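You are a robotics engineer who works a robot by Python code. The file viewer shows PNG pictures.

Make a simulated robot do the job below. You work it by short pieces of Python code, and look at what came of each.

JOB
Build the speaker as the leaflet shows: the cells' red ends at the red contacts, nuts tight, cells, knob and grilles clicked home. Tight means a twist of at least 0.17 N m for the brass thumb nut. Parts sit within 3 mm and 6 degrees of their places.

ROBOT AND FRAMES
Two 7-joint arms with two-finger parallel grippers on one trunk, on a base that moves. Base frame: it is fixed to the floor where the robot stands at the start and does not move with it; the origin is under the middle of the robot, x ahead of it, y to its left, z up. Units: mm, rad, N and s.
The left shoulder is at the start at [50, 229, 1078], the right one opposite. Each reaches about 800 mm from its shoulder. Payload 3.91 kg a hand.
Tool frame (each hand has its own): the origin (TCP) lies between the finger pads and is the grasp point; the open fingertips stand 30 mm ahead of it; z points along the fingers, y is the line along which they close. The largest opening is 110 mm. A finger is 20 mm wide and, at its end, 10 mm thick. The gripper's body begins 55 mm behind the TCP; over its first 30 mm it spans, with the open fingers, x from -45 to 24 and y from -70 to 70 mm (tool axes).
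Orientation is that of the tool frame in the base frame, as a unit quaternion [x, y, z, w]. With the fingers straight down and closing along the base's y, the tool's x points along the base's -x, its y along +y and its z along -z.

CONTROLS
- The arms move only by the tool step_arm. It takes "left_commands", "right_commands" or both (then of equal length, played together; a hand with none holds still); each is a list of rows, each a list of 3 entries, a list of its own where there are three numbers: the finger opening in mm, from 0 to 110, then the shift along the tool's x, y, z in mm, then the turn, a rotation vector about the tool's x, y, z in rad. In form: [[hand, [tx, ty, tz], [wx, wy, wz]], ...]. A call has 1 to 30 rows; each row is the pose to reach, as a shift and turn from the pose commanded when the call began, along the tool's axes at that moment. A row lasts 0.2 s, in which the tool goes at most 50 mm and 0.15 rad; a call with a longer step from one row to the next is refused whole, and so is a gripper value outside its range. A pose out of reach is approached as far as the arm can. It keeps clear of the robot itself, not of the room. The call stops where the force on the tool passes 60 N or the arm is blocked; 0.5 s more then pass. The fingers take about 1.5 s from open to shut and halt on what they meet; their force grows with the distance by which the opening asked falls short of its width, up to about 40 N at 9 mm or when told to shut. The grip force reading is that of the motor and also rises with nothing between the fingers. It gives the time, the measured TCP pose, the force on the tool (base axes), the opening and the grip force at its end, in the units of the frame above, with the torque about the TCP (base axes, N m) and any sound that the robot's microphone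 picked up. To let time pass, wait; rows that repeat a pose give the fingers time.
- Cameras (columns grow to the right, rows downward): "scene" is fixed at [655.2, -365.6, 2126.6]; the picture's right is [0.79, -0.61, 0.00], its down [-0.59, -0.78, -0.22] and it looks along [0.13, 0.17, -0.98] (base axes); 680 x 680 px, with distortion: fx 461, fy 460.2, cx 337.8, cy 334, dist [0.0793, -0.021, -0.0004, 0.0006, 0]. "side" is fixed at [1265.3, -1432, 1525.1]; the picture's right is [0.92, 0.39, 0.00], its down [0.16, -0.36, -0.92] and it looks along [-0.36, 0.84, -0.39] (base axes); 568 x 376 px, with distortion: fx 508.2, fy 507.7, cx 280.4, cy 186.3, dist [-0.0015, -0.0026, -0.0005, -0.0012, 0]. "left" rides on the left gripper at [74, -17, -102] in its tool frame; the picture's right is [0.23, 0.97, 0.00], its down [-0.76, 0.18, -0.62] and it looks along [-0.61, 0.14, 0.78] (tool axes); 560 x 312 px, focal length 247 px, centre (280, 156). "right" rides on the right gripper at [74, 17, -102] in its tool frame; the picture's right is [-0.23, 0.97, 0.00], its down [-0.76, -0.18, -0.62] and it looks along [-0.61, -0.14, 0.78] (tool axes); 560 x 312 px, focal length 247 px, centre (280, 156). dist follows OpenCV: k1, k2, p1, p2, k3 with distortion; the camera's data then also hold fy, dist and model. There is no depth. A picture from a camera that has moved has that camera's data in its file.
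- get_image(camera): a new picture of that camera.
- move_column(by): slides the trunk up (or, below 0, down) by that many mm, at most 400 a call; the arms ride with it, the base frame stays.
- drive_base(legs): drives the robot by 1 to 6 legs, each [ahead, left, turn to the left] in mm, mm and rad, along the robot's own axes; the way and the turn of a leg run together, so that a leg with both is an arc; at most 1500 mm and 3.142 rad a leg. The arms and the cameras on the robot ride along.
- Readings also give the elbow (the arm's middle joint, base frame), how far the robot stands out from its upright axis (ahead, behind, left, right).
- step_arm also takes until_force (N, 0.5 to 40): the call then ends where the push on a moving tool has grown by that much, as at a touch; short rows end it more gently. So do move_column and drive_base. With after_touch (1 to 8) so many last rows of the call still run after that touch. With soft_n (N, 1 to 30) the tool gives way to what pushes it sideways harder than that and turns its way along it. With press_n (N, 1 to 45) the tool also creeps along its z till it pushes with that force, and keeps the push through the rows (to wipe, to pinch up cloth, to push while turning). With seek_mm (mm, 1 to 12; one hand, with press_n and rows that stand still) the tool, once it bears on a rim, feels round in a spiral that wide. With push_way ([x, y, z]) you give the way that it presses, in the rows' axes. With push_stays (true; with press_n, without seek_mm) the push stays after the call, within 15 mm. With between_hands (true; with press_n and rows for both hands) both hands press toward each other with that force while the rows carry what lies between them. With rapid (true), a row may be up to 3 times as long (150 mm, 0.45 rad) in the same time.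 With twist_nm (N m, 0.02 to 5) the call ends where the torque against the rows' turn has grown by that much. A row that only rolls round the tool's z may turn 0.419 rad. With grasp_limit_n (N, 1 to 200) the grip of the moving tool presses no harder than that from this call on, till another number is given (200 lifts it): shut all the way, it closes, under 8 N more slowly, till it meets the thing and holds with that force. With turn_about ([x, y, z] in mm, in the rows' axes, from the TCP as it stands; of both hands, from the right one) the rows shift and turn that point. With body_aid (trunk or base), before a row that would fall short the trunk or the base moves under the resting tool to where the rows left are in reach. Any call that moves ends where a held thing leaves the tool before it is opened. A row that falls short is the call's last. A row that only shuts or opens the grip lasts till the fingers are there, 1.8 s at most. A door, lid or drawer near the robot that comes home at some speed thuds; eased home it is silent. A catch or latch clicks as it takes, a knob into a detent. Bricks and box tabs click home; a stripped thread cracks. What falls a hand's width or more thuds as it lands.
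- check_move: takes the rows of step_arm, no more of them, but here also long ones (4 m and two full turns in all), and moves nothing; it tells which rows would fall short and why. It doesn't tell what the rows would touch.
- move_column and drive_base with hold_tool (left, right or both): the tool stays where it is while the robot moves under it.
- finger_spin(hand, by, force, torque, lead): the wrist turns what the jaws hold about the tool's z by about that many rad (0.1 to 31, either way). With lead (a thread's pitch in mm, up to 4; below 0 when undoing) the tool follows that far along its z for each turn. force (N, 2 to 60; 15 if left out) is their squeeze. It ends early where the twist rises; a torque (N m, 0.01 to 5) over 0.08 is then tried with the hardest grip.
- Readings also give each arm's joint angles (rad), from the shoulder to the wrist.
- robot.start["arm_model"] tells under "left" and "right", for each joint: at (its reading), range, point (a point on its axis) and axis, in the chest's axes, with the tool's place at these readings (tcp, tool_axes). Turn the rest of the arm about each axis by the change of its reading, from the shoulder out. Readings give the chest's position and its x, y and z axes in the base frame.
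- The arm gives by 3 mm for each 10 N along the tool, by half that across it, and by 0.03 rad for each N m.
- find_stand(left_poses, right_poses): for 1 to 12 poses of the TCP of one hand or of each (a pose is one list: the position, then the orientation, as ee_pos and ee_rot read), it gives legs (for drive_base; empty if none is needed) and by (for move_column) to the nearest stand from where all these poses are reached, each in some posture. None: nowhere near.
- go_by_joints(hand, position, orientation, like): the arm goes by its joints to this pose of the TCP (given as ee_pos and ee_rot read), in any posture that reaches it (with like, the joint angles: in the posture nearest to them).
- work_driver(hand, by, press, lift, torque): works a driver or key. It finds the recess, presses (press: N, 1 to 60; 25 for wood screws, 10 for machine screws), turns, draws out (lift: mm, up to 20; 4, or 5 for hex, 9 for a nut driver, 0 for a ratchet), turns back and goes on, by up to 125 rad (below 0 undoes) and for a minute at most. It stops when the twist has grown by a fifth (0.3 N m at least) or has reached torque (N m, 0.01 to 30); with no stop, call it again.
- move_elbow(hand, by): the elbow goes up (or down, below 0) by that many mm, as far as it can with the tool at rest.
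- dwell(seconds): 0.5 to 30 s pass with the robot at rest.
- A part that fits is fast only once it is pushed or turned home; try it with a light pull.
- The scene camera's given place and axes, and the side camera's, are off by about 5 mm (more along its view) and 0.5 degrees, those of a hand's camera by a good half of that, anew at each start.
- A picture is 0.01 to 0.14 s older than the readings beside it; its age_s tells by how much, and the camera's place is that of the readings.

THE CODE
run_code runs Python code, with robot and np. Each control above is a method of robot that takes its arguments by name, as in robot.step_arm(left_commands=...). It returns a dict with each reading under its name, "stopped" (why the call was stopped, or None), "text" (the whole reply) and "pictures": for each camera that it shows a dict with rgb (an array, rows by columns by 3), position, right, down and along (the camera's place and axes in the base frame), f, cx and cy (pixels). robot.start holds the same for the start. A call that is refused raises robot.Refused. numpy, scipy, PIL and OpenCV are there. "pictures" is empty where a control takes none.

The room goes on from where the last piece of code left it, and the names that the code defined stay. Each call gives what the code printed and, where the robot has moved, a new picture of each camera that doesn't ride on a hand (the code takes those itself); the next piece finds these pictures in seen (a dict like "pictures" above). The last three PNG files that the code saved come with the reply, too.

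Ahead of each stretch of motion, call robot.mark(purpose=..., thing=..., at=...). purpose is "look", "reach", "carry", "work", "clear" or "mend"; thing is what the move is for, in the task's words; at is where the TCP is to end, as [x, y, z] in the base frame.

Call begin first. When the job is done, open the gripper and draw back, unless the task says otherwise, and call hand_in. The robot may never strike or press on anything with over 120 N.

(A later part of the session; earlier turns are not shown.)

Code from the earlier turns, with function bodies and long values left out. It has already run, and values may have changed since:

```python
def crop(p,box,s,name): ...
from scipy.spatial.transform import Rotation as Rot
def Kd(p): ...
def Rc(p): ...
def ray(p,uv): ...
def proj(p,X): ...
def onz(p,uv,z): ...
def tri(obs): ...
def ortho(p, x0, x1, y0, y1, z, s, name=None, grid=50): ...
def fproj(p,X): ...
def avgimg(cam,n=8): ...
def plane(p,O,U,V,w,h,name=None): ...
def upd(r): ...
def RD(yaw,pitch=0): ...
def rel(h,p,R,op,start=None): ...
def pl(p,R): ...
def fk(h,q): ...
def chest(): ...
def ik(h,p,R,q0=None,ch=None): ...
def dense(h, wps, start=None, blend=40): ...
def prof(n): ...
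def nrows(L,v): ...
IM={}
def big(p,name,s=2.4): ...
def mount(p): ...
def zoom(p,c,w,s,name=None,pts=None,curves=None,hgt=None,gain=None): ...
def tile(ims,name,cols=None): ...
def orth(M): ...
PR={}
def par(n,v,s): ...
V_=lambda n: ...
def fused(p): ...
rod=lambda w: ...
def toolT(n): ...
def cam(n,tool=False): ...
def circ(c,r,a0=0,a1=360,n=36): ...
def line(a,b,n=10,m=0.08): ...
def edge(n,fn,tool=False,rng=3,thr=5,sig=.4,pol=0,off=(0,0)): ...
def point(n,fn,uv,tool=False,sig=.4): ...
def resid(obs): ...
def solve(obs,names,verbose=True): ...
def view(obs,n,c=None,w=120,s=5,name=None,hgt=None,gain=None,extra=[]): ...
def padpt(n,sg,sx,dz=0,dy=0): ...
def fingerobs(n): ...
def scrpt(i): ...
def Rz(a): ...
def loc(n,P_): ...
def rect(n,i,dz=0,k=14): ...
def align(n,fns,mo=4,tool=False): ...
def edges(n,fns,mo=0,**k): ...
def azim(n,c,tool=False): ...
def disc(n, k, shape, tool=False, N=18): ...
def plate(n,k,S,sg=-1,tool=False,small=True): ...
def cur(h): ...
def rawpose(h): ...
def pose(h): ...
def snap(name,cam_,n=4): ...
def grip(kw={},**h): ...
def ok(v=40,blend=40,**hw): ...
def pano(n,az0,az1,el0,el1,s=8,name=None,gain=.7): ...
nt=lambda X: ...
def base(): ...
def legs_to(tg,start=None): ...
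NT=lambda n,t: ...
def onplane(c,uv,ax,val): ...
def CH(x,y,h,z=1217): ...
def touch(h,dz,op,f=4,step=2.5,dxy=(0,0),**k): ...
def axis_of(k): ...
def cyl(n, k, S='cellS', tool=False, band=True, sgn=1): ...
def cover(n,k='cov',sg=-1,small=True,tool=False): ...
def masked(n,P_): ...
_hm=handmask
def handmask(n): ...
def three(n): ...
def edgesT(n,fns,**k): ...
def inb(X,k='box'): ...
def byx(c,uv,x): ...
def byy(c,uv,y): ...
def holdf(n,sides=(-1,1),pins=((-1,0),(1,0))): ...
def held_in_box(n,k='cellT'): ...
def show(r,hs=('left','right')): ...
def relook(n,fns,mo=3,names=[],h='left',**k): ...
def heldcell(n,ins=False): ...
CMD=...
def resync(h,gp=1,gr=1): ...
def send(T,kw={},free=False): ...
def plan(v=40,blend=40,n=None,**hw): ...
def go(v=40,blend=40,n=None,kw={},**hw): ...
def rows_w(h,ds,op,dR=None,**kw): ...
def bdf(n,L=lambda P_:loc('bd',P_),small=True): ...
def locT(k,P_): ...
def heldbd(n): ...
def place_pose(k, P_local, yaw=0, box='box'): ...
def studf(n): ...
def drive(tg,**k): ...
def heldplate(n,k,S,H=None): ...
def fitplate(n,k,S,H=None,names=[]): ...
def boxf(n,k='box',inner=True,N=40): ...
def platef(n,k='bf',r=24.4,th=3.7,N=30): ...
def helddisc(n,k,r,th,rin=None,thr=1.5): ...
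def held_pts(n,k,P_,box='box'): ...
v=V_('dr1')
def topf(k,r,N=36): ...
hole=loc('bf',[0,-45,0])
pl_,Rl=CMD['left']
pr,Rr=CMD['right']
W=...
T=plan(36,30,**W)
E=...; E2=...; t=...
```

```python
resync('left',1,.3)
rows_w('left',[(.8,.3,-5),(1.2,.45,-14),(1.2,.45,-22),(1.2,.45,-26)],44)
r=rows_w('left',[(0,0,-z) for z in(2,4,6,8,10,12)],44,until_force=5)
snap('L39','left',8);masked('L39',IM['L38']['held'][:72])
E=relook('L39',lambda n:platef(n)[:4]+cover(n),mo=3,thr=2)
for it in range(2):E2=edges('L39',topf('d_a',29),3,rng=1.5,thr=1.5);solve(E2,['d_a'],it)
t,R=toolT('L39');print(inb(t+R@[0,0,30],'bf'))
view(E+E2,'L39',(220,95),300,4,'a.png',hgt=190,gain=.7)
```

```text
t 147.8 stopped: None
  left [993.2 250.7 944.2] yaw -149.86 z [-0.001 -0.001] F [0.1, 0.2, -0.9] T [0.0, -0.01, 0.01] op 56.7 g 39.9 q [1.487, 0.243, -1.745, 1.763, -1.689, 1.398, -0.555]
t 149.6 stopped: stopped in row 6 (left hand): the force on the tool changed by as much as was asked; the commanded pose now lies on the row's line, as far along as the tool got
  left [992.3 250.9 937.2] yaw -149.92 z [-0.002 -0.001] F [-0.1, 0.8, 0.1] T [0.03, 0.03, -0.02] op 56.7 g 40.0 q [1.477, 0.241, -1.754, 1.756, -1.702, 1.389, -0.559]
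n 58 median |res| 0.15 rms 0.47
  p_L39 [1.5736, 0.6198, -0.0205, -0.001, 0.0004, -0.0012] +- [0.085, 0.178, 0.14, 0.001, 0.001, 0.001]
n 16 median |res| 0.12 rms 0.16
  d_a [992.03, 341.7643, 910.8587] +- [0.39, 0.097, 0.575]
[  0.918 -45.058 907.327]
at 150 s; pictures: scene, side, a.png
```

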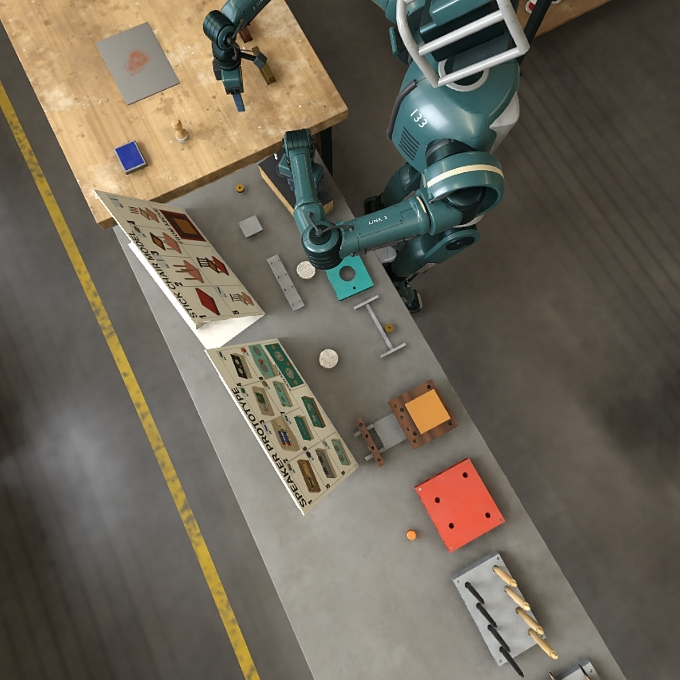

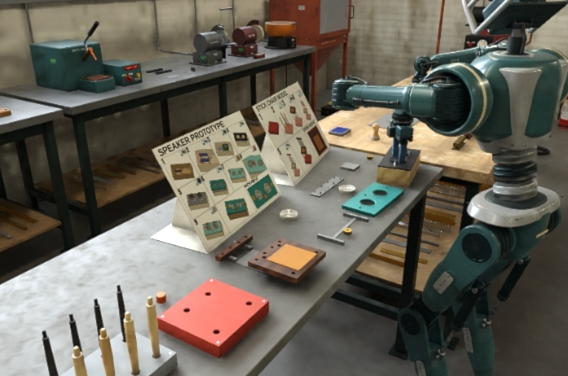

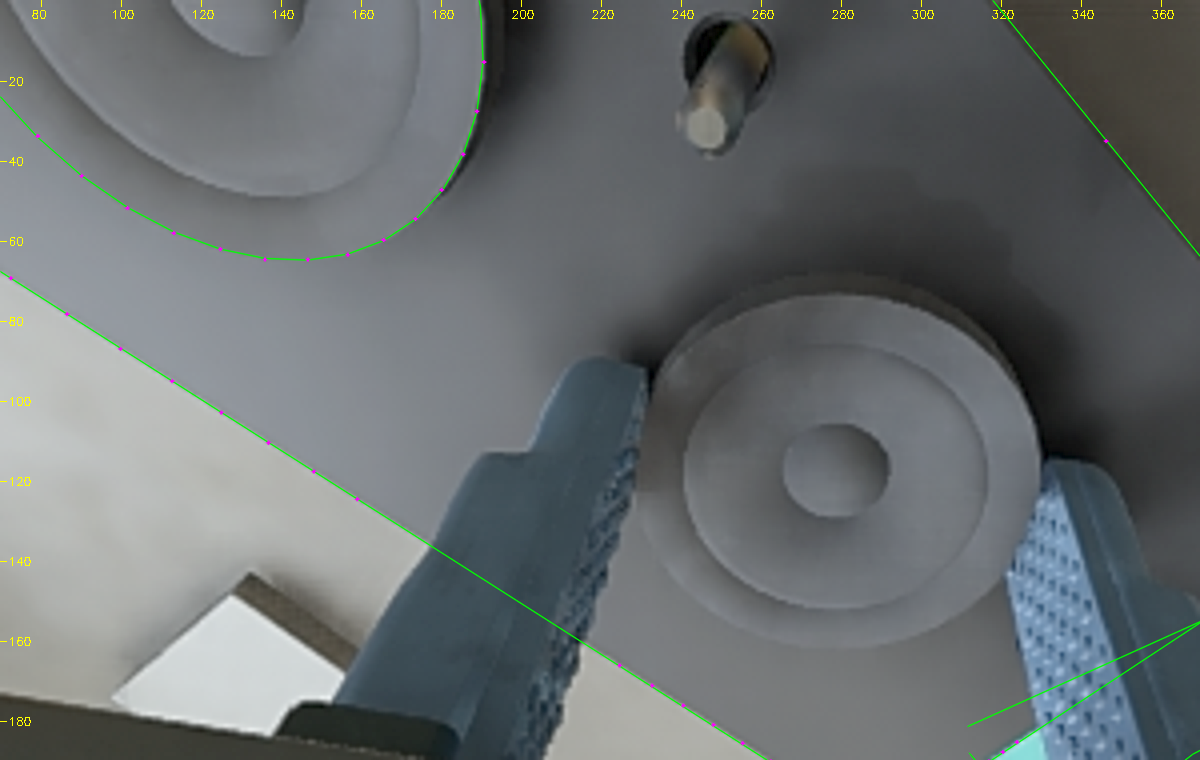

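```python
robot.mark(purpose='clear',thing='second driver',at=[992,251,990])
grip(left=63)
v=V_('cov');p,R=CMD['left']
robot.mark(purpose='reach',thing='teal cover',at=[v[0],v[1],878])
W=dict(left=[(p+[0,0,52],R,63),([v[0]+3,v[1]+10,985],RD(v[3]-25),60),([v[0],v[1],898],RD(v[3]),60)])
if ok(v=46,blend=25,**W):
    go(v=46,blend=25,**W)
    snap('L40','left',8)
    PR['cov']['m']=V_('cov').copy();PR['cov']['s']=np.array([2,2,1,1,.01,.01])
    E=relook('L40',lambda n:cover(n,small=False),mo=4,names=['cov'])
    t,R=toolT('L40');print(inb(t,'cov'),CMD['left'][0])
    view(E,'L40',(280,110),560,2,'a.png',hgt=220,gain=.9)
```

```text
t 150.2 stopped: None
  left [993.6 251.5 937.3] yaw -150.00 z [-0.003 -0.002] F [0.8, 0.3, -0.1] T [-0.02, -0.01, 0.0] op 62.6 g 0.0 q [1.477, 0.241, -1.754, 1.756, -1.702, 1.389, -0.559]
  * left_mean force [0.14, -0.12, -0.15]
22 rows; every row is in reach
t 155.1 stopped: None
  left [964.8  37.7 895.9] yaw -13.05 z [ 0.004 -0.001] F [-0.2, 0.0, 0.3] T [0.01, 0.02, 0.01] op 59.2 g 0.1 q [1.302, 0.965, -1.806, 2.295, -1.993, 1.342, 1.693]
n 79 median |res| 0.14 rms 0.39
  p_L40 [-0.0084, 0.0126, 0.0971, -0.0006, -0.0, -0.0] +- [0.392, 0.392, 0.372, 0.001, 0.001, 0.001]
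  cov [963.7336, 36.6328, 851.5679, -12.8909, 109.9505, 55.0288] +- [0.397, 0.401, 0.376, 0.068, 0.01, 0.01]
[  0.997   0.741 896.415] [963.849  37.124 897.485]
at 155 s; pictures: scene, side, a.png
```

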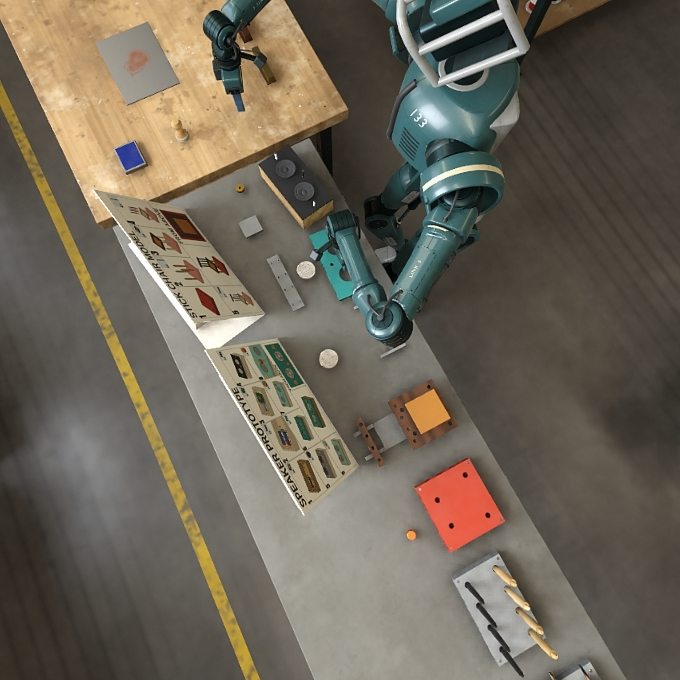

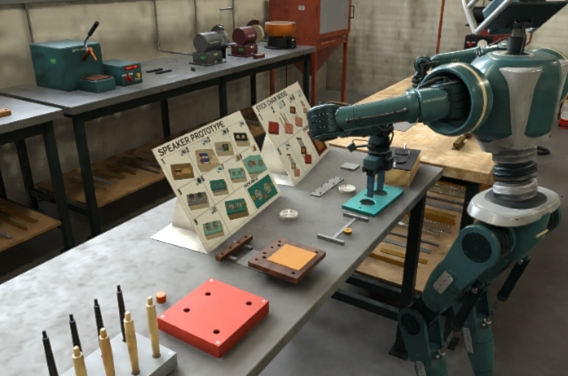

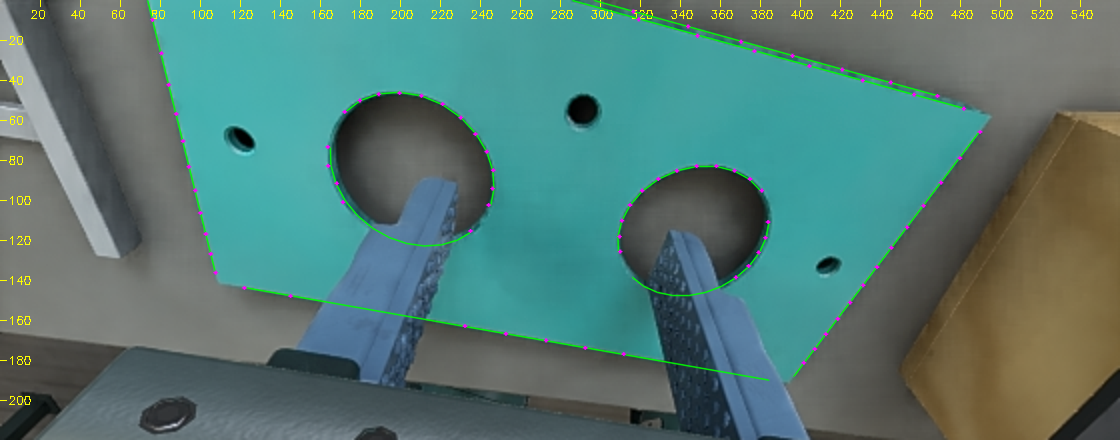

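```python
rows_w('left',[(-.6,-.5,-5),(-1,-.8,-13),(-1,-.8,-18),(-1,-.8,-20)],56)
snap('L41','left',6);E=relook('L41',lambda n:cover(n,small=False),mo=4)
t,R=toolT('L41');dz=V_('cov')[2]-(t[2]-30);print(inb(t,'cov'),'depth',dz)
if 4<dz<6: grip(left=28)
else: rows_w('left',[(0,0,dz-4.8)]*4,28)
snap('L42','left',6)
par('covT',[0,0,25.2,0,0,0],[1,1,2,.5,.5,.5]);par('covQ',[24.4,3.5,4.4,4,1],[.5,.5,.5,1,.3])
ET=fitplate('L42','covT','covQ',12,['covQ'])
view(ET,'L42',(280,110),560,2,'a.png',hgt=220,gain=.9)
```

```text
t 156.2 stopped: None
  left [963.5  37.5 878.3] yaw -13.09 z [ 0.004 -0.   ] F [-0.5, 0.2, -0.3] T [-0.01, 0.01, 0.03] op 55.6 g 0.1 q [1.264, 0.955, -1.822, 2.26, -2.037, 1.311, 1.684]
n 79 median |res| 0.16 rms 0.32
  p_L41 [-0.4482, -0.3543, 0.1715, -0.0006, -0.0, 0.0003] +- [0.047, 0.071, 0.055, 0.001, 0.001, 0.001]
[ -0.561   0.086 878.951] depth 2.6172520444241627
t 157.1 stopped: None
  left [963.2  37.  876.4] yaw -13.11 z [0.004 0.   ] F [0.0, -0.7, 1.3] T [0.06, 0.05, 0.02] op 41.3 g 40.5 q [1.26, 0.953, -1.824, 2.257, -2.042, 1.307, 1.684]
  * left_mean force [-0.24, -0.51, 1.08]
n 128 median |res| 0.13 rms 0.22
  covT [-0.3917, -0.0434, 25.4614, -0.0261, 0.2747, 0.0057] +- [0.039, 0.073, 0.048, 0.049, 0.076, 0.035]
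  covQ [24.3531, 3.8, 4.7123, 4.8066, 0.5173] +- [0.091, 0.155, 0.083, 0.185, 0.191]
at 157 s; pictures: scene, side, a.png
```

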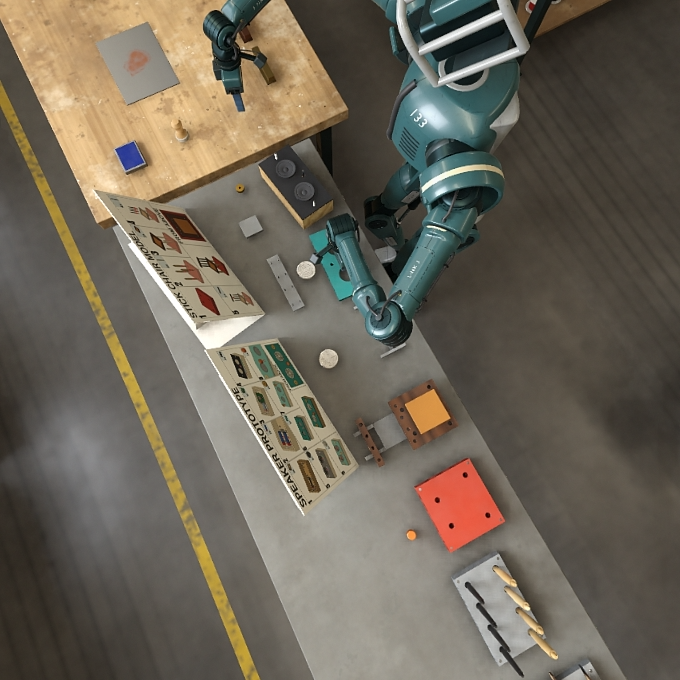

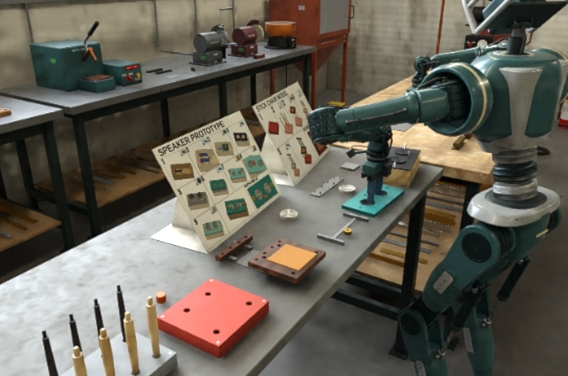

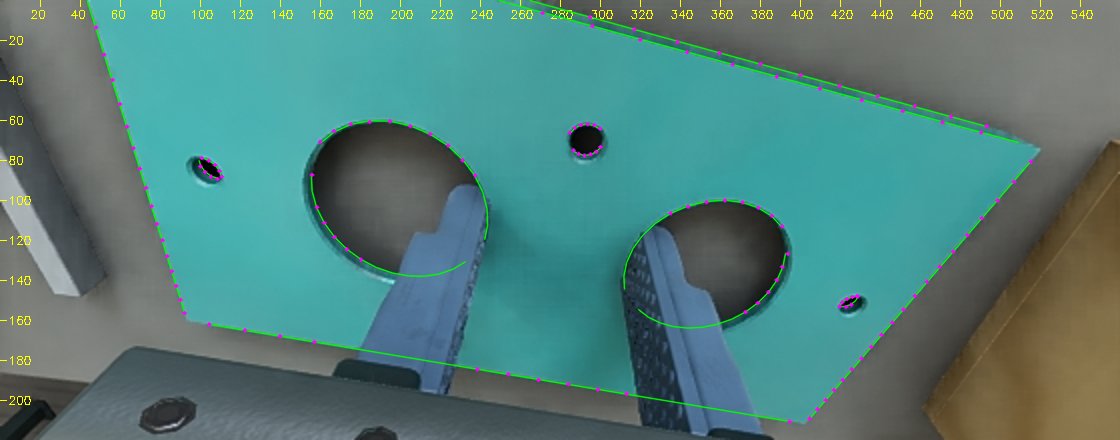

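```python
PR['box']['m']=V_('box').copy();PR['box']['s']=np.array([2,2,.3,.5,.01,.01])
for it in range(2):
    E=[edge('L34',f,rng=1.5,off=align('L34',[f],3,False) if False else (0,0)) for f in []]
    IM['L34']['mask']=np.zeros((312,560),bool)
    E=sum([edges('L34',[f],3,rng=1.5) for f in studf(0)],[]);solve(E,['box'],it)
robot.mark(purpose='carry',thing='teal cover',at=[992.5,296,942])
resync('left',.5,.3)
tg,Rt=place_pose('covT',[0,0,945]);print(tg);p,R=CMD['left']
W=dict(left=[(p+[0,0,115],R,28),([tg[0]-12,170,1000],RD(262),28),([tg[0],tg[1],1003],Rt,28),(tg,Rt,28)])
if ok(v=42,blend=25,**W):
    go(v=42,blend=25,**W)
    snap('L43','left',8);ET=fitplate('L43','covT','covQ',12)
    print(held_pts('L43','covT',[(0,94,0),(0,-94,0),(30,0,0)]))
    view(ET,'L43',(280,110),560,2,'a.png',hgt=220,gain=.7,extra=[f() for f in platef('L43')[:4]])
```

```text
n 22 median |res| 0.75 rms 1.13
  box [991.4729, 295.9718, 898.9901, 0.0445, 110.0091, 55.0416] +- [0.104, 0.099, 0.3, 0.066, 0.01, 0.01]
[991.987 295.917 970.459]
30 rows; every row is in reach
t 163.5 stopped: None
  left [992.  294.  971.7] yaw -179.55 z [-0.006 -0.004] F [0.5, 0.8, -1.1] T [0.0, -0.03, -0.02] op 41.3 g 40.3 q [1.511, 0.122, -1.679, 1.595, -1.637, 1.464, -1.131]
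n 125 median |res| 0.26 rms 0.45
  covT [-0.5359, 0.1085, 25.4958, 0.1053, 0.2822, -0.0731] +- [0.04, 0.092, 0.047, 0.061, 0.085, 0.036]
[[ -1.323  92.691 946.563]
 [  0.228 -95.302 947.022]
 [ 29.451  -1.058 946.76 ]]
at 163 s; pictures: scene, side, a.png
```

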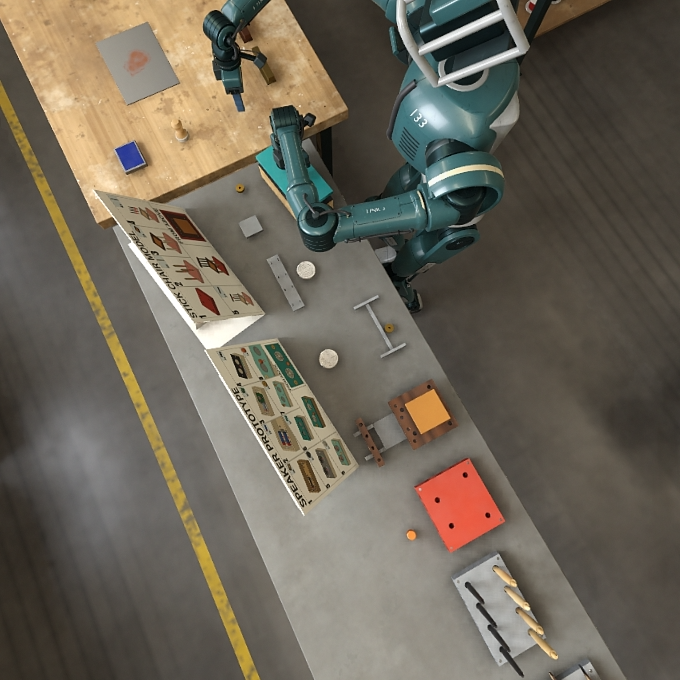

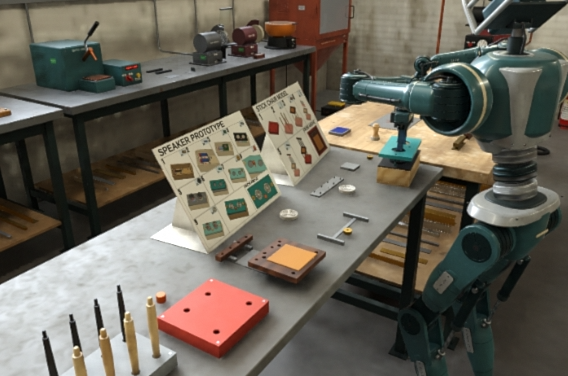

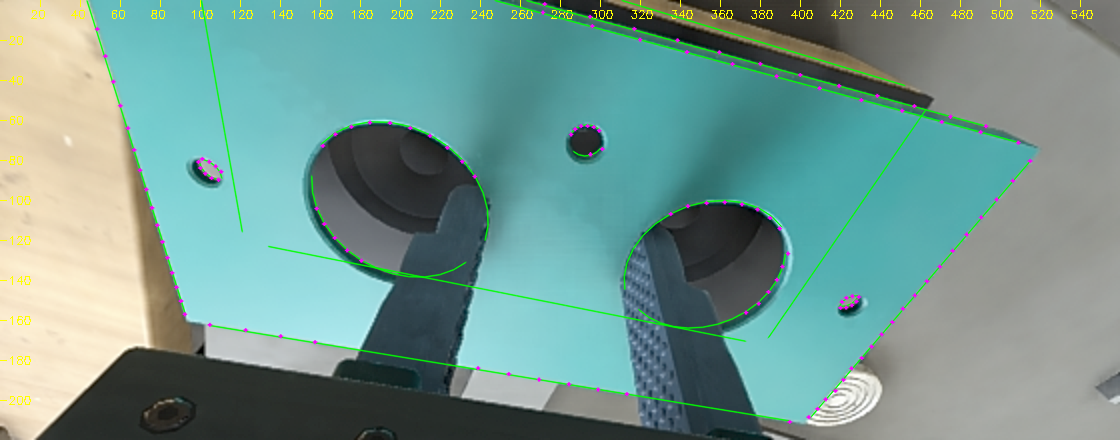

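```python
PR['covT']['v']=np.array([-.39,0,25.46,0,.27,0])
par('bf',[992,296,904.5,0,110,55],[3,3,1,1,.01,.01]);par('d_b',[992.5,251,911],[3,3,2]);par('d_a',[991.5,341.5,911],[3,3,2]);par('shaft',[1021.5,294.5,931],[2,2,2]);par('drR',[29,21.8],[.3,1])
par('stA',[991.4,390,928.5],[2,2,1]);par('stB',[991.5,202,928.5],[2,2,1])
def bfobs(n,mo):
    fs=[lambda i=i:rect('bf',i,0,30) for i in range(3)]
    if n=='L43':fs.append(lambda:rect('bf',3,-4,40))
    if n=='R7':fs+=platef(n)[4:]
    if n in('R8','R9','L38'):fs+=platef(n)[4:5]
    dd={'R9':['d_a'],'L38':['d_a'],'L39':['d_a'],'L43':['d_a','d_b']}.get(n,[])
    for k in dd:
        a=azim(n,V_(k));fs+=[lambda k=k,j=j,a=a:circ(V_(k),V_('drR')[j],a-110,a+110,40) for j in(0,1)]
    E=sum([edges(n,[f],0,rng=mo,thr=2) for f in fs],[])
    if n!='L43':E+=edges(n,[lambda:circ(V_('shaft'),1.9,n=11)],4,rng=1.5)
    return E
ns=['R7','R8','R9','L38','L39','L43']
for it,mo in enumerate([3.5,2.5,1.5]):
    E=sum([bfobs(n,mo) for n in ns],[])
    IM['L34']['mask']=_hm('L34');E+=edges('L34',[lambda i=i:rect('bf',i,0,30) for i in range(3)],2,rng=2)
    for k,r_ in(('shaft',1.9),('stA',1.9),('stB',1.9)):E+=edges('L34',[lambda k=k,r_=r_:circ(V_(k),r_,n=11)],3,rng=1.5)
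    solve(E,['bf','d_a','d_b','drR','shaft','stA','stB','p_L34']+['p_'+n for n in ns],2*(it==2))
print([inb(V_(k),'bf') for k in('stA','stB','shaft','d_a','d_b')])
print(held_pts('L43','covT',[(0,94,0),(0,-94,0),(30,0,0)],'bf'))
tile([view(E,n,(280,110),560,2,hgt=220,gain=.7) for n in('L43','L34')],'a.png',1)
```

```text
n 567 median |res| 0.15 rms 0.34
  bf [992.0114, 296.2442, 903.9484, -0.1888, 110.0012, 54.9978] +- [0.161, 0.162, 0.162, 0.036, 0.01, 0.01]
  d_a [991.7454, 341.3096, 911.8252] +- [0.282, 0.243, 0.563]
  d_b [992.7565, 251.0593, 912.1382] +- [0.862, 1.03, 1.714]
  drR [29.1312, 21.6007] +- [0.136, 0.105]
  shaft [1020.9973, 295.2438, 930.4489] +- [0.196, 0.157, 0.511]
  stA [991.929, 389.2501, 928.9668] +- [0.657, 0.712, 0.863]
  stB [991.52, 202.0346, 928.7871] +- [0.635, 0.938, 0.82]
  p_L34 [-0.3195, 0.1667, -1.1424, 0.0012, 0.0009, 0.0002] +- [0.173, 0.171, 0.164, 0.001, 0.001, 0.001]
  p_R7 [0.1791, -0.1016, 0.1496, -0.0001, 0.0005, -0.0006] +- [0.173, 0.174, 0.209, 0.001, 0.001, 0.001]
  p_R8 [0.0259, -0.3297, 0.0795, -0.0002, 0.0006, 0.0006] +- [0.172, 0.168, 0.193, 0.001, 0.001, 0.001]
  p_R9 [0.1203, -0.2264, -0.3524, -0.0, 0.0002, -0.0002] +- [0.167, 0.162, 0.185, 0.001, 0.001, 0.001]
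  p_L38 [-0.8045, 0.1188, 0.7328, -0.0004, 0.0005, 0.0008] +- [0.171, 0.169, 0.196, 0.001, 0.001, 0.001]
  p_L39 [0.5774, 0.5338, 0.2894, -0.001, -0.0001, -0.0004] +- [0.168, 0.16, 0.184, 0.001, 0.001, 0.001]
  p_L43 [0.2103, -0.1648, 0.1546, 0.0, -0.0001, -0.0002] +- [0.179, 0.223, 0.281, 0.001, 0.001, 0.001]
[array([ -0.389,  93.005, 928.967]), array([ -0.181, -94.211, 928.787]), array([ 28.989,  -0.905, 930.449]), array([ -0.414,  45.064, 911.825]), array([  0.894, -45.182, 912.138])]
[[ -1.746  92.358 946.581]
 [  0.302 -95.629 947.382]
 [ 29.276  -1.309 946.945]]
at 163 s; pictures: a.png
```

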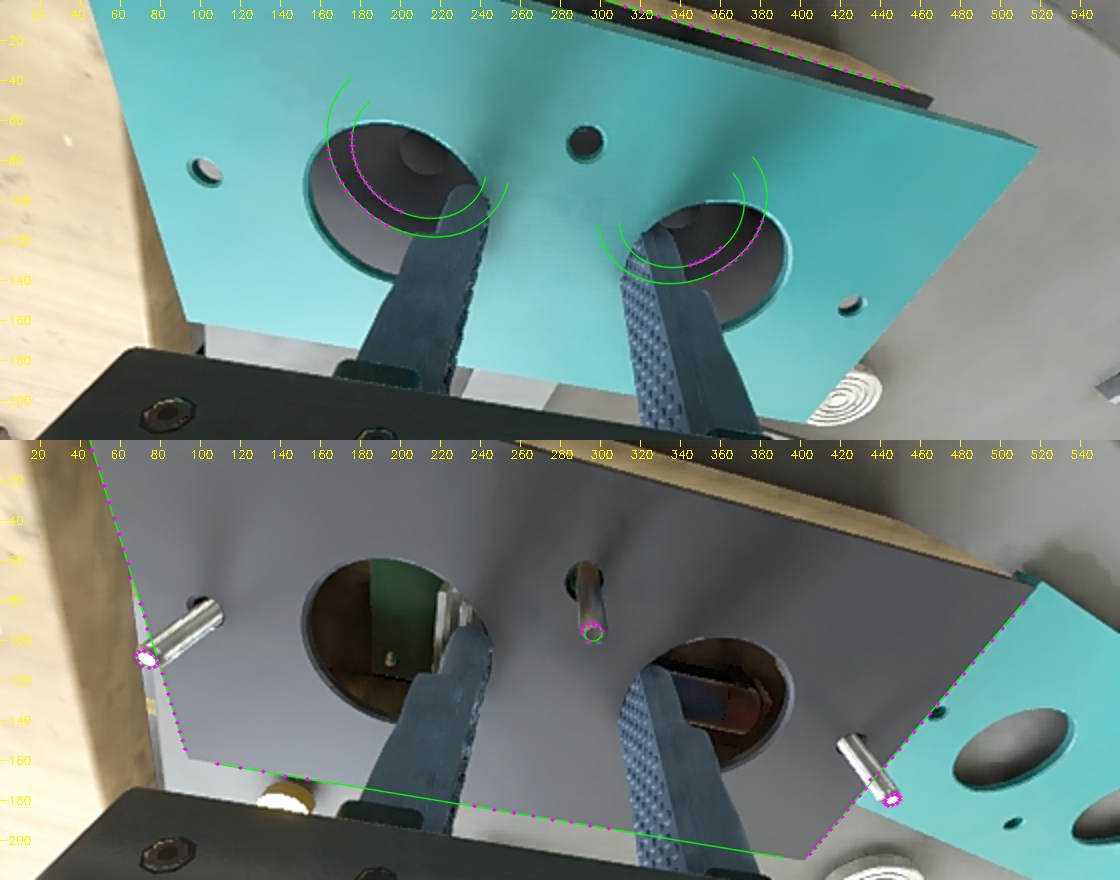

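```python
r=rows_w('left',[(.4,1.05,-z) for z in(1,3,6,9,11,13,15,17,20,23,26,28,30,32,34,36)],28,dR=Rot.from_euler('z',-.7,degrees=True),until_force=5)
snap('L44','left',8);ET=fitplate('L44','covT','covQ',12)
print(held_pts('L44','covT',[(0,94,0),(0,-94,0),(30,0,0)],'bf'))
zoom(IM['L44'],(280,110),560,2,'a.png',hgt=220,gain=.8)
```

```text
t 165.5 stopped: stopped in row 8 (left hand): the force on the tool changed by as much as was asked; the commanded pose now lies on the row's line, as far along as the tool got
  left [991.8 297.4 957.7] yaw 179.36 z [-0.007 -0.003] F [0.1, -1.2, -1.0] T [0.03, -0.01, -0.01] op 41.3 g 40.4 q [1.489, 0.11, -1.696, 1.574, -1.658, 1.443, -1.154]
n 125 median |res| 0.23 rms 0.42
  covT [-0.497, 0.1907, 25.432, 0.1632, 0.2122, -0.063] +- [0.038, 0.097, 0.046, 0.063, 0.083, 0.036]
[[ -0.595  95.044 932.295]
 [ -1.893 -92.951 932.415]
 [ 28.755   0.839 932.259]]
at 166 s; pictures: scene, side, a.png
```

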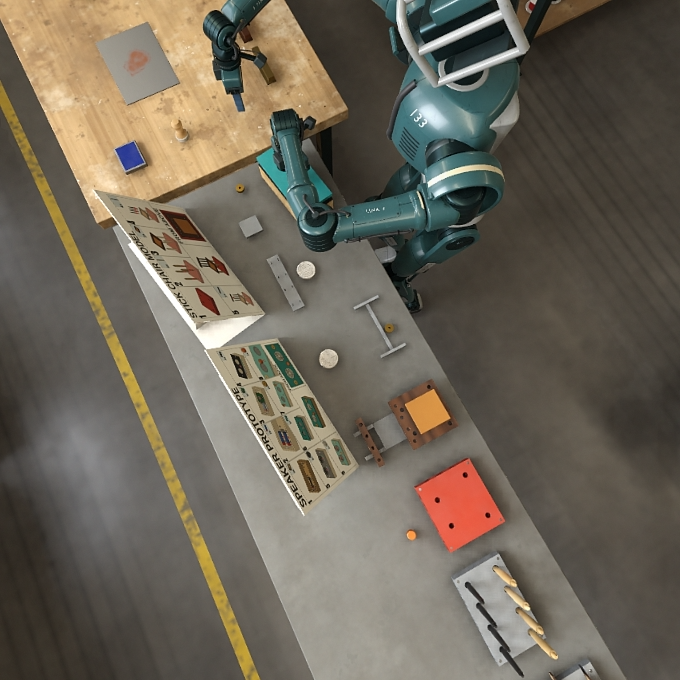

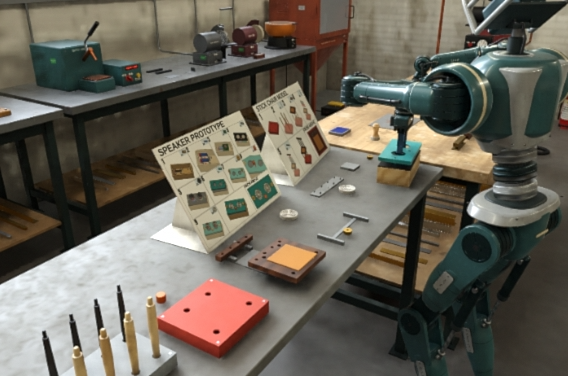

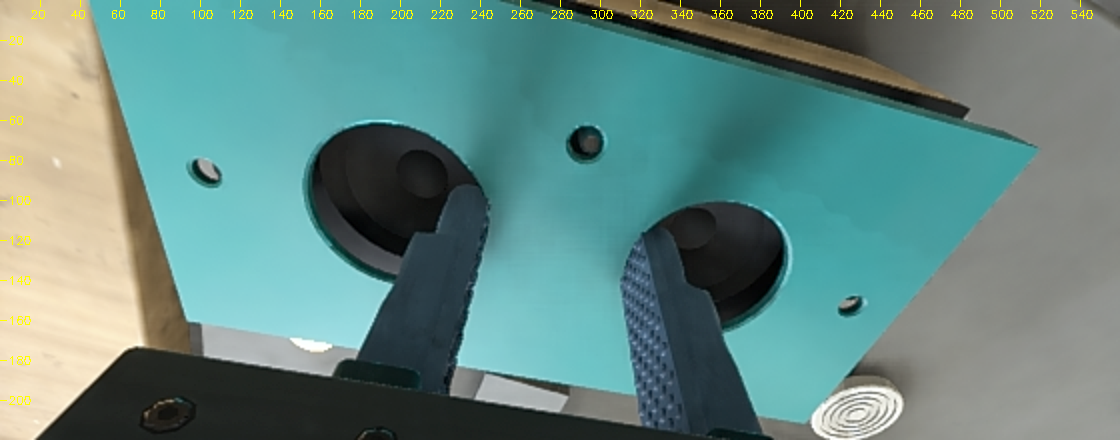

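```python
PR['covT']['v']=np.array([-.39,0,25.46,0,.27,0])
def covref(n):
    fs=[lambda:rect('bf',3,-4,40)]
    for k in('d_a','d_b'):
        a=azim(n,V_(k));fs+=[lambda k=k,j=j,a=a:circ(V_(k),V_('drR')[j],a-110,a+110,40) for j in(0,1)]
    return fs
E=relook('L44',covref,mo=2,thr=1.5)
print(held_pts('L44','covT',[(0,94,0),(0,-94,0),(30,0,0)],'bf'))
ex=[circ(V_(k),1.9) for k in('stA','stB','shaft')]
tile([view(E,'L44',u,40,10,gain=.7,extra=ex) for u in[(103,86),(293,72),(425,153)]],'a.png')
```

```text
n 53 median |res| 0.13 rms 0.58
  p_L44 [0.8098, -0.0799, 0.3688, 0.0003, -0.0001, 0.0006] +- [0.077, 0.111, 0.155, 0.001, 0.001, 0.001]
[[  0.374  95.164 932.396]
 [ -1.019 -92.83  932.993]
 [ 29.676   0.944 932.632]]
at 166 s; pictures: a.png
```

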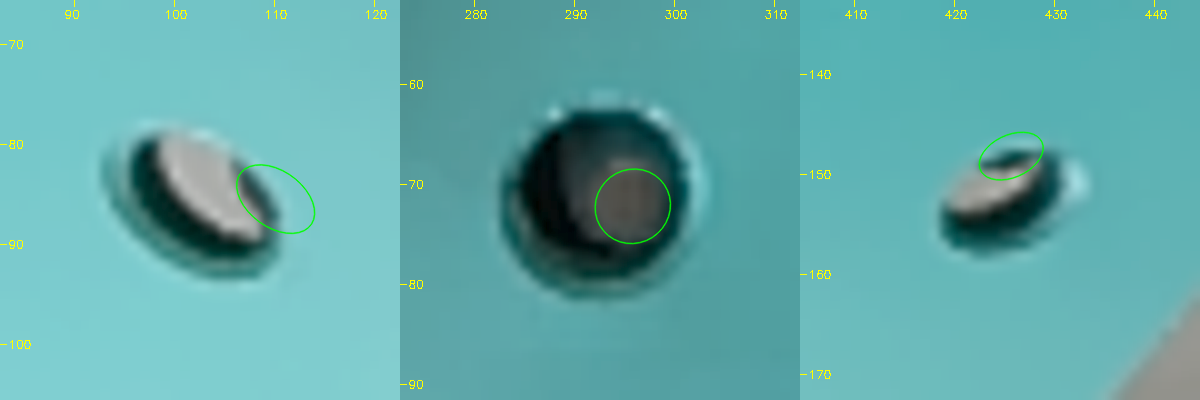

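```python
r=rows_w('left',[(0,-1.3,-z) for z in(0,.5,1.5,3,5,8,11,14,16,18,20)],28,dR=Rot.from_euler('z',.35,degrees=True),until_force=6)
snap('L45','left',8);ET=fitplate('L45','covT','covQ',12);E=relook('L45',covref,mo=2,thr=1.5)
print(held_pts('L45','covT',[(0,94,0),(0,-94,0),(30,0,0)],'bf'))
zoom(IM['L45'],(280,110),560,2,'a.png',hgt=220,gain=.8)
```

```text
t 168.2 stopped: stopped in row 11 (left hand): the force on the tool changed by as much as was asked; the commanded pose now lies on the row's line, as far along as the tool got
  left [992.4 296.3 942.1] yaw 179.88 z [-0.006 -0.002] F [0.6, 0.2, -0.2] T [0.03, 0.0, -0.01] op 41.3 g 40.0 q [1.464, 0.11, -1.717, 1.567, -1.682, 1.419, -1.147]
n 117 median |res| 0.23 rms 0.49
  covT [-0.4732, -0.0419, 25.4396, 0.0268, 0.2819, -0.0334] +- [0.04, 0.099, 0.047, 0.062, 0.081, 0.038]
n 24 median |res| 0.27 rms 1.17
  p_L45 [0.3568, 0.2128, 0.6494, 0.0005, 0.0, 0.0013] +- [0.123, 0.14, 0.283, 0.001, 0.001, 0.001]
[[ -0.948  94.247 917.678]
 [ -0.343 -93.752 917.794]
 [ 29.354   0.344 917.699]]
at 168 s; pictures: scene, side, a.png
```

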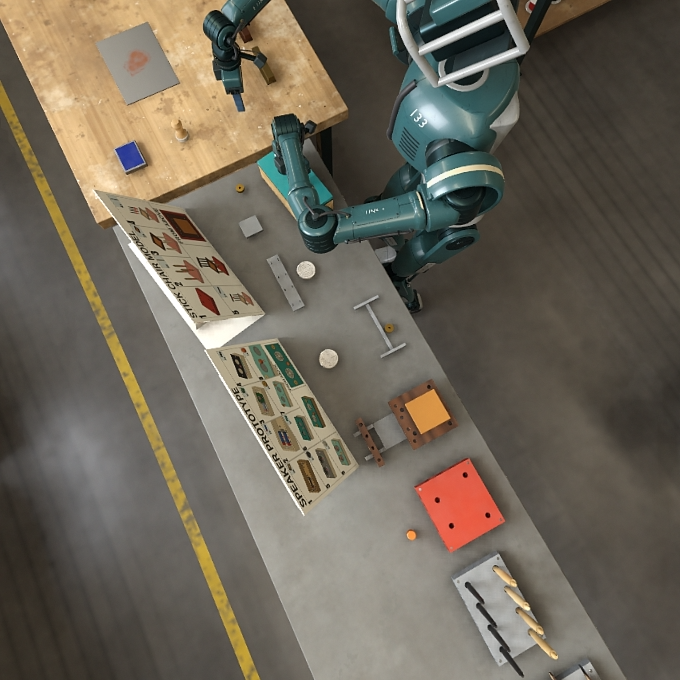

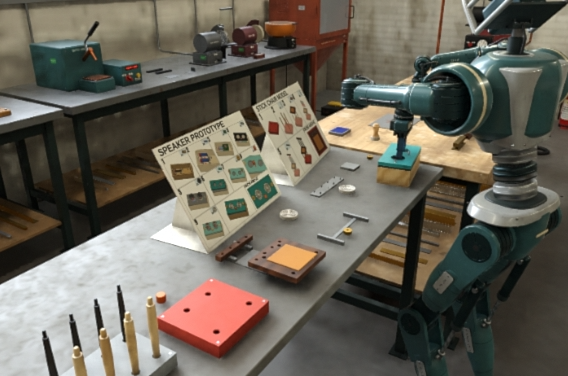

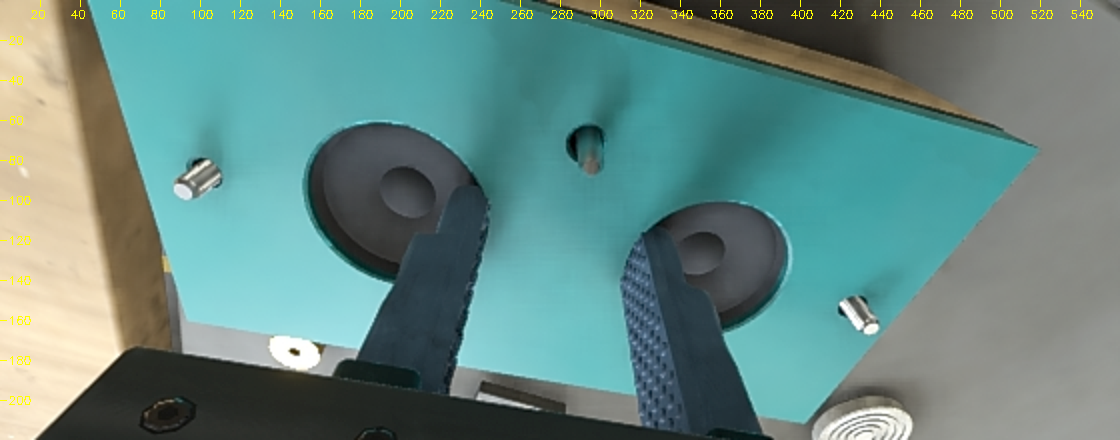

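```python
nR=tri([(cam('L27'),(328.3,13.3)),(cam('L7'),(490.5,21.5)),(cam('S1'),(389,327.5))]);nL=tri([(cam('L23'),(152.4,166)),(cam('L8'),(175.5,31)),(cam('L26'),(120.3,93))]);print(nR,nL)
par('nutR',nR[0],3);par('nutL',nL[0],3)
robot.mark(purpose='clear',thing='teal cover',at=[992,296,985])
grip(left=54)
snap('L46','left',6)
p,R=CMD['left'];a,b=V_('nutR'),V_('nutL')
W=dict(left=[(p+[0,0,45],R,54),([a[0]+5,a[1]+50,975],RD(172),40),([a[0],a[1],905],RD(171),40)],right=[([b[0]+10,b[1]+15,985],RD(150),40),([b[0],b[1],905],RD(150),40)])
T=plan(38,25,**W);print(min(np.linalg.norm(a[0]-b[0]) for a,b in zip(T['left'],T['right'])))
if ok(v=38,blend=25,**W):
    robot.mark(purpose='reach',thing='thumb nuts',at=[b[0],b[1],875])
    go(v=38,blend=25,**W)
    snap('L47','left',6);snap('R10','right',6)
    tile([zoom(IM[n],(280,90),200,3,gain=.9,hgt=180) for n in('L47','R10')],'a.png')
```

```text
(array([ 948.282, -210.211,  853.745]), [0.5947205548270049, 0.2820668279734682, 0.3455144334599358]) (array([858.756, 407.95 , 851.686]), [0.46522221064214714, 0.1892548487094536, 0.5555708016154874])
t 168.8 stopped: None
  left [993.1 296.1 943.1] yaw 179.83 z [-0.006 -0.001] F [0.4, -0.1, 0.2] T [0.01, 0.02, -0.01] op 54.1 g 0.1 q [1.464, 0.108, -1.716, 1.569, -1.682, 1.419, -1.145]
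  * left_mean force [-0.13, -0.21, -0.07]
255.92233835087688
19 rows; left hand would fall short: row 12, 13, 14, 15, 16 (row 12: joint 4 at its end (1 is at the shoulder); short by 19.0 mm and 0.0 rad; another posture of the arm reaches the last pose; with body_aid the robot looks for a place from which the rows are in reach)
at 169 s; pictures: scene, side
```

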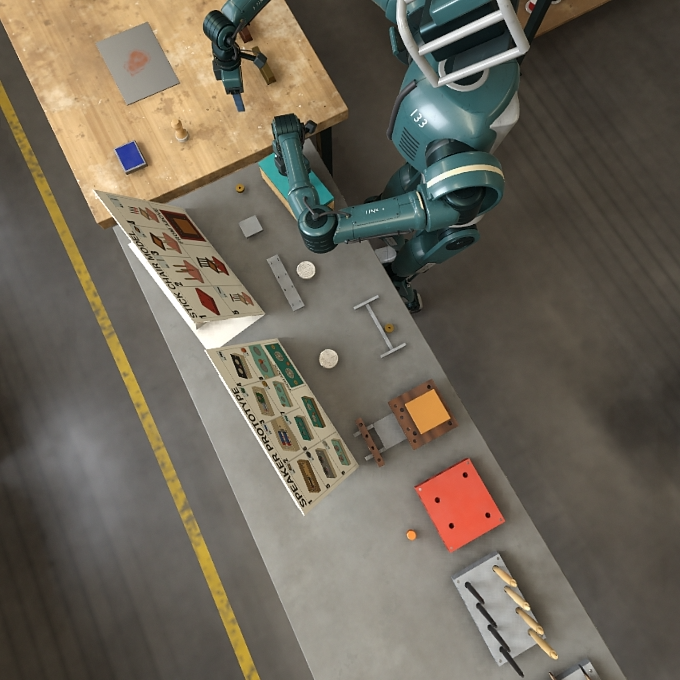

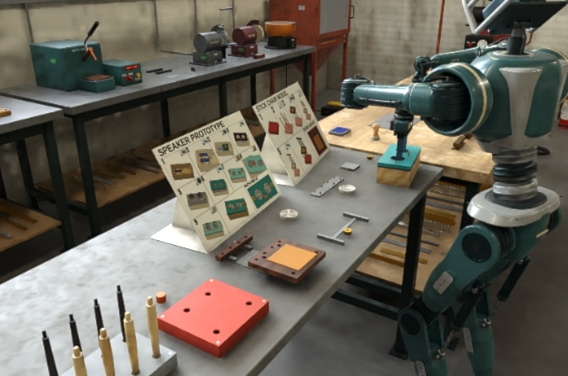

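```python
p,R=CMD['left'];a,b=V_('nutR'),V_('nutL')
W=dict(left=[(p+[0,0,45],R,54),([950,130,980],RD(177),40),([910,-120,935],RD(173),40),([a[0],a[1],903],RD(171),40)],right=[([b[0]+10,b[1]+15,985],RD(150),40),([b[0],b[1],903],RD(150),40)])
if ok(v=38,blend=35,**W):
    robot.mark(purpose='reach',thing='thumb nuts',at=[b[0],b[1],875])
    go(v=38,blend=35,**W)
    snap('L47','left',6);snap('R10','right',6)
    tile([zoom(IM[n],(280,90),200,3,gain=.9,hgt=180) for n in('L47','R10')],'a.png')
```

```text
19 rows; every row is in reach
t 173.0 stopped: None
  left [ 947.7 -209.2  902.4] yaw 171.06 z [-0.001  0.003] F [0.0, -0.2, 0.4] T [0.02, -0.01, -0.04] op 40.3 g 0.0 q [1.361, 1.96, -1.965, 2.381, -1.965, 1.114, -2.278]
  right [859.4 408.2 903.2] yaw 150.33 z [-0. -0.] F [1.0, 0.0, -0.4] T [-0.01, 0.0, 0.0] op 40.1 g 0.0 q [1.487, 0.166, -1.895, 0.935, -1.433, 1.25, -2.386]
at 173 s; pictures: scene, side, a.png
```

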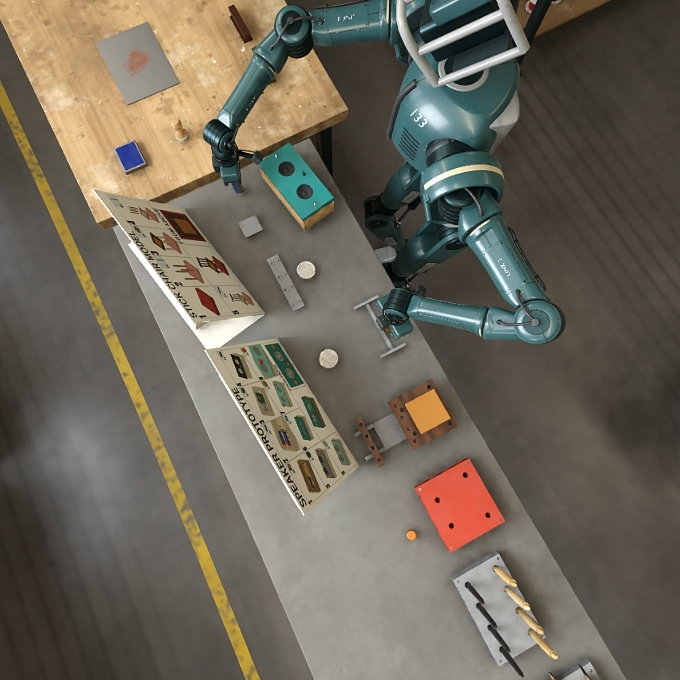

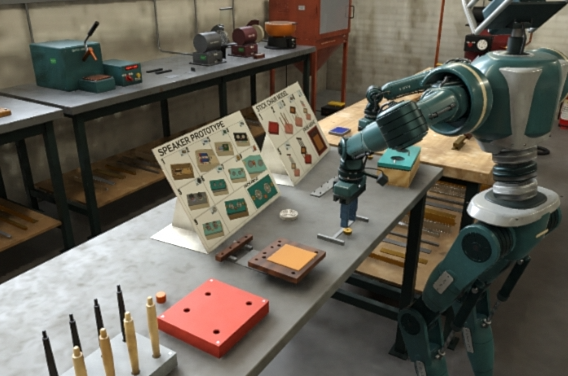

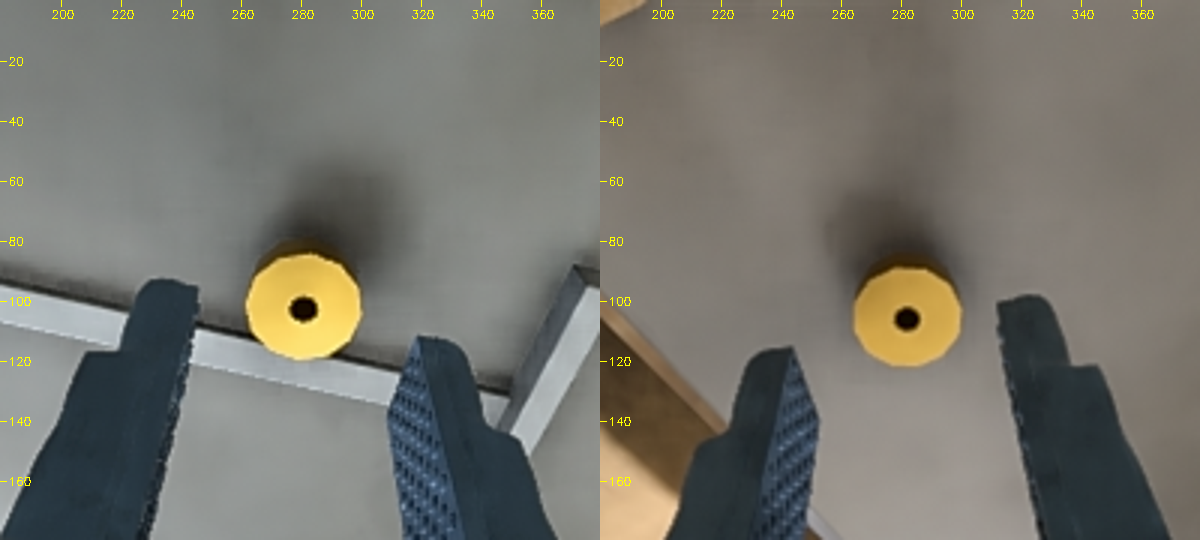

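```python
par('nutS',[12.5,7,3],[1,2,.5])
def ngon(c,ap,ph,a0=0,a1=360,n=72):
    a=np.linspace(a0,a1,n);r=ap/np.cos(np.radians((a-ph+15)%30-15));a=np.radians(a);return np.array(c)+np.stack([r*np.cos(a),r*np.sin(a),0*a],1)
def nutf(n,k):
    a=azim(n,V_(k));return [lambda:ngon(V_(k),V_('nutS')[0],V_(k+'a')[0]),lambda:circ(V_(k),V_('nutS')[2],n=13)]
par('nutRa',[0],20);par('nutLa',[0],20)
VW=[('L47','nutR'),('L27','nutR'),('L7','nutR'),('R10','nutL'),('L23','nutL'),('L26','nutL'),('R7','nutL')]
for it in range(3):
    E=sum([edges(n,nutf(n,k)[:2 if n in('L47','R10') else 1],3 if it<2 else 0,rng=1.5,thr=12) for n,k in VW],[])
    if it==1:
        for k in('nutRa','nutLa'):
            sc=[]
            for a in range(0,30,2):PR[k]['v']=np.array([a*1.]);sc.append((np.concatenate(resid(E))**2).sum())
            PR[k]['v']=np.array([2.*np.argmin(sc)]);PR[k]['m']=V_(k).copy()
    solve(E,['nutR','nutL','nutS']+(['nutRa','nutLa'] if it else [])+['p_L47','p_R10'],2*(it==2))
tile([view(E,n,fproj(cam(n),V_(k))[0],56,8) for n,k in VW[:1]+VW[3:5]],'a.png')
c=cam('L47');print([onz(c,u,z) for z in(846,850) for u in[(250,108),(300,118.5),(250,105)]])
```

```text
n 509 median |res| 0.13 rms 0.26
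  nutR [948.058, -209.5455, 854.4406] +- [0.075, 0.068, 0.159]
  nutL [858.7913, 407.414, 852.2392] +- [0.284, 0.161, 0.333]
  nutS [12.1819, 7.0, 2.9695] +- [0.025, 2.0, 0.056]
  nutRa [13.0123] +- [0.773]
  nutLa [14.5775] +- [0.799]
  p_L47 [0.2517, 0.1262, 0.7677, 0.0, 0.0001, -0.0] +- [0.164, 0.089, 0.304, 0.001, 0.001, 0.001]
  p_R10 [0.7564, 0.2241, -0.2776, 0.0, -0.0002, 0.0] +- [0.213, 0.137, 0.301, 0.001, 0.001, 0.001]
[array([ 938.21 , -188.933,  846.   ]), array([ 932.723, -224.407,  846.   ]), array([ 940.495, -188.934,  846.   ]), array([ 940.342, -189.34 ,  850.   ]), array([ 934.997, -223.89 ,  850.   ]), array([ 942.568, -189.341,  850.   ])]
at 173 s; pictures: a.png
```

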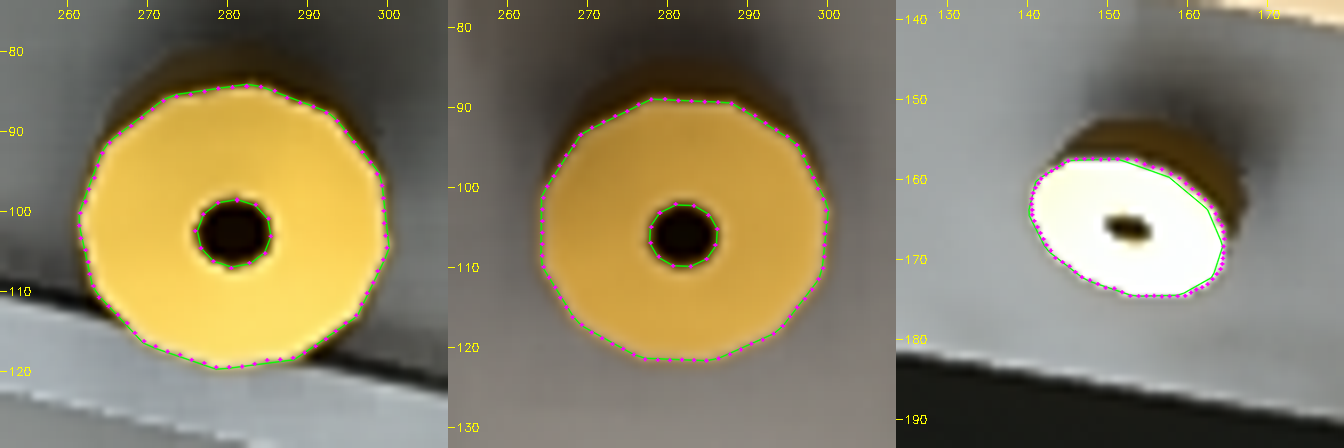

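```python
par('bar',[929,-209,846,-9,3.5],[8,.001,6,3,1.5])
barf=lambda n:[lambda s=s:loc('bar',line([s*V_('bar')[4],-45,0],[s*V_('bar')[4],70,0],24)) for s in(-1,1)]
for it in range(3):
    E=sum([edges(n,barf(n),6,rng=2,thr=10) for n in('L47','L27','L35')],[]);solve(E,['bar'],it==2)
print(inb(V_('nutR'),'bar'))
tile([view(E,n,None,200,2) for n in('L47','L27','L35')],'a.png')
```

```text
n 45 median |res| 0.07 rms 0.79
  bar [937.9021, -209.0, 862.1898, -9.6385, 4.2395] +- [0.106, 0.001, 0.225, 0.111, 0.056]
[ 10.104   1.163 854.441]
at 173 s; pictures: a.png
```

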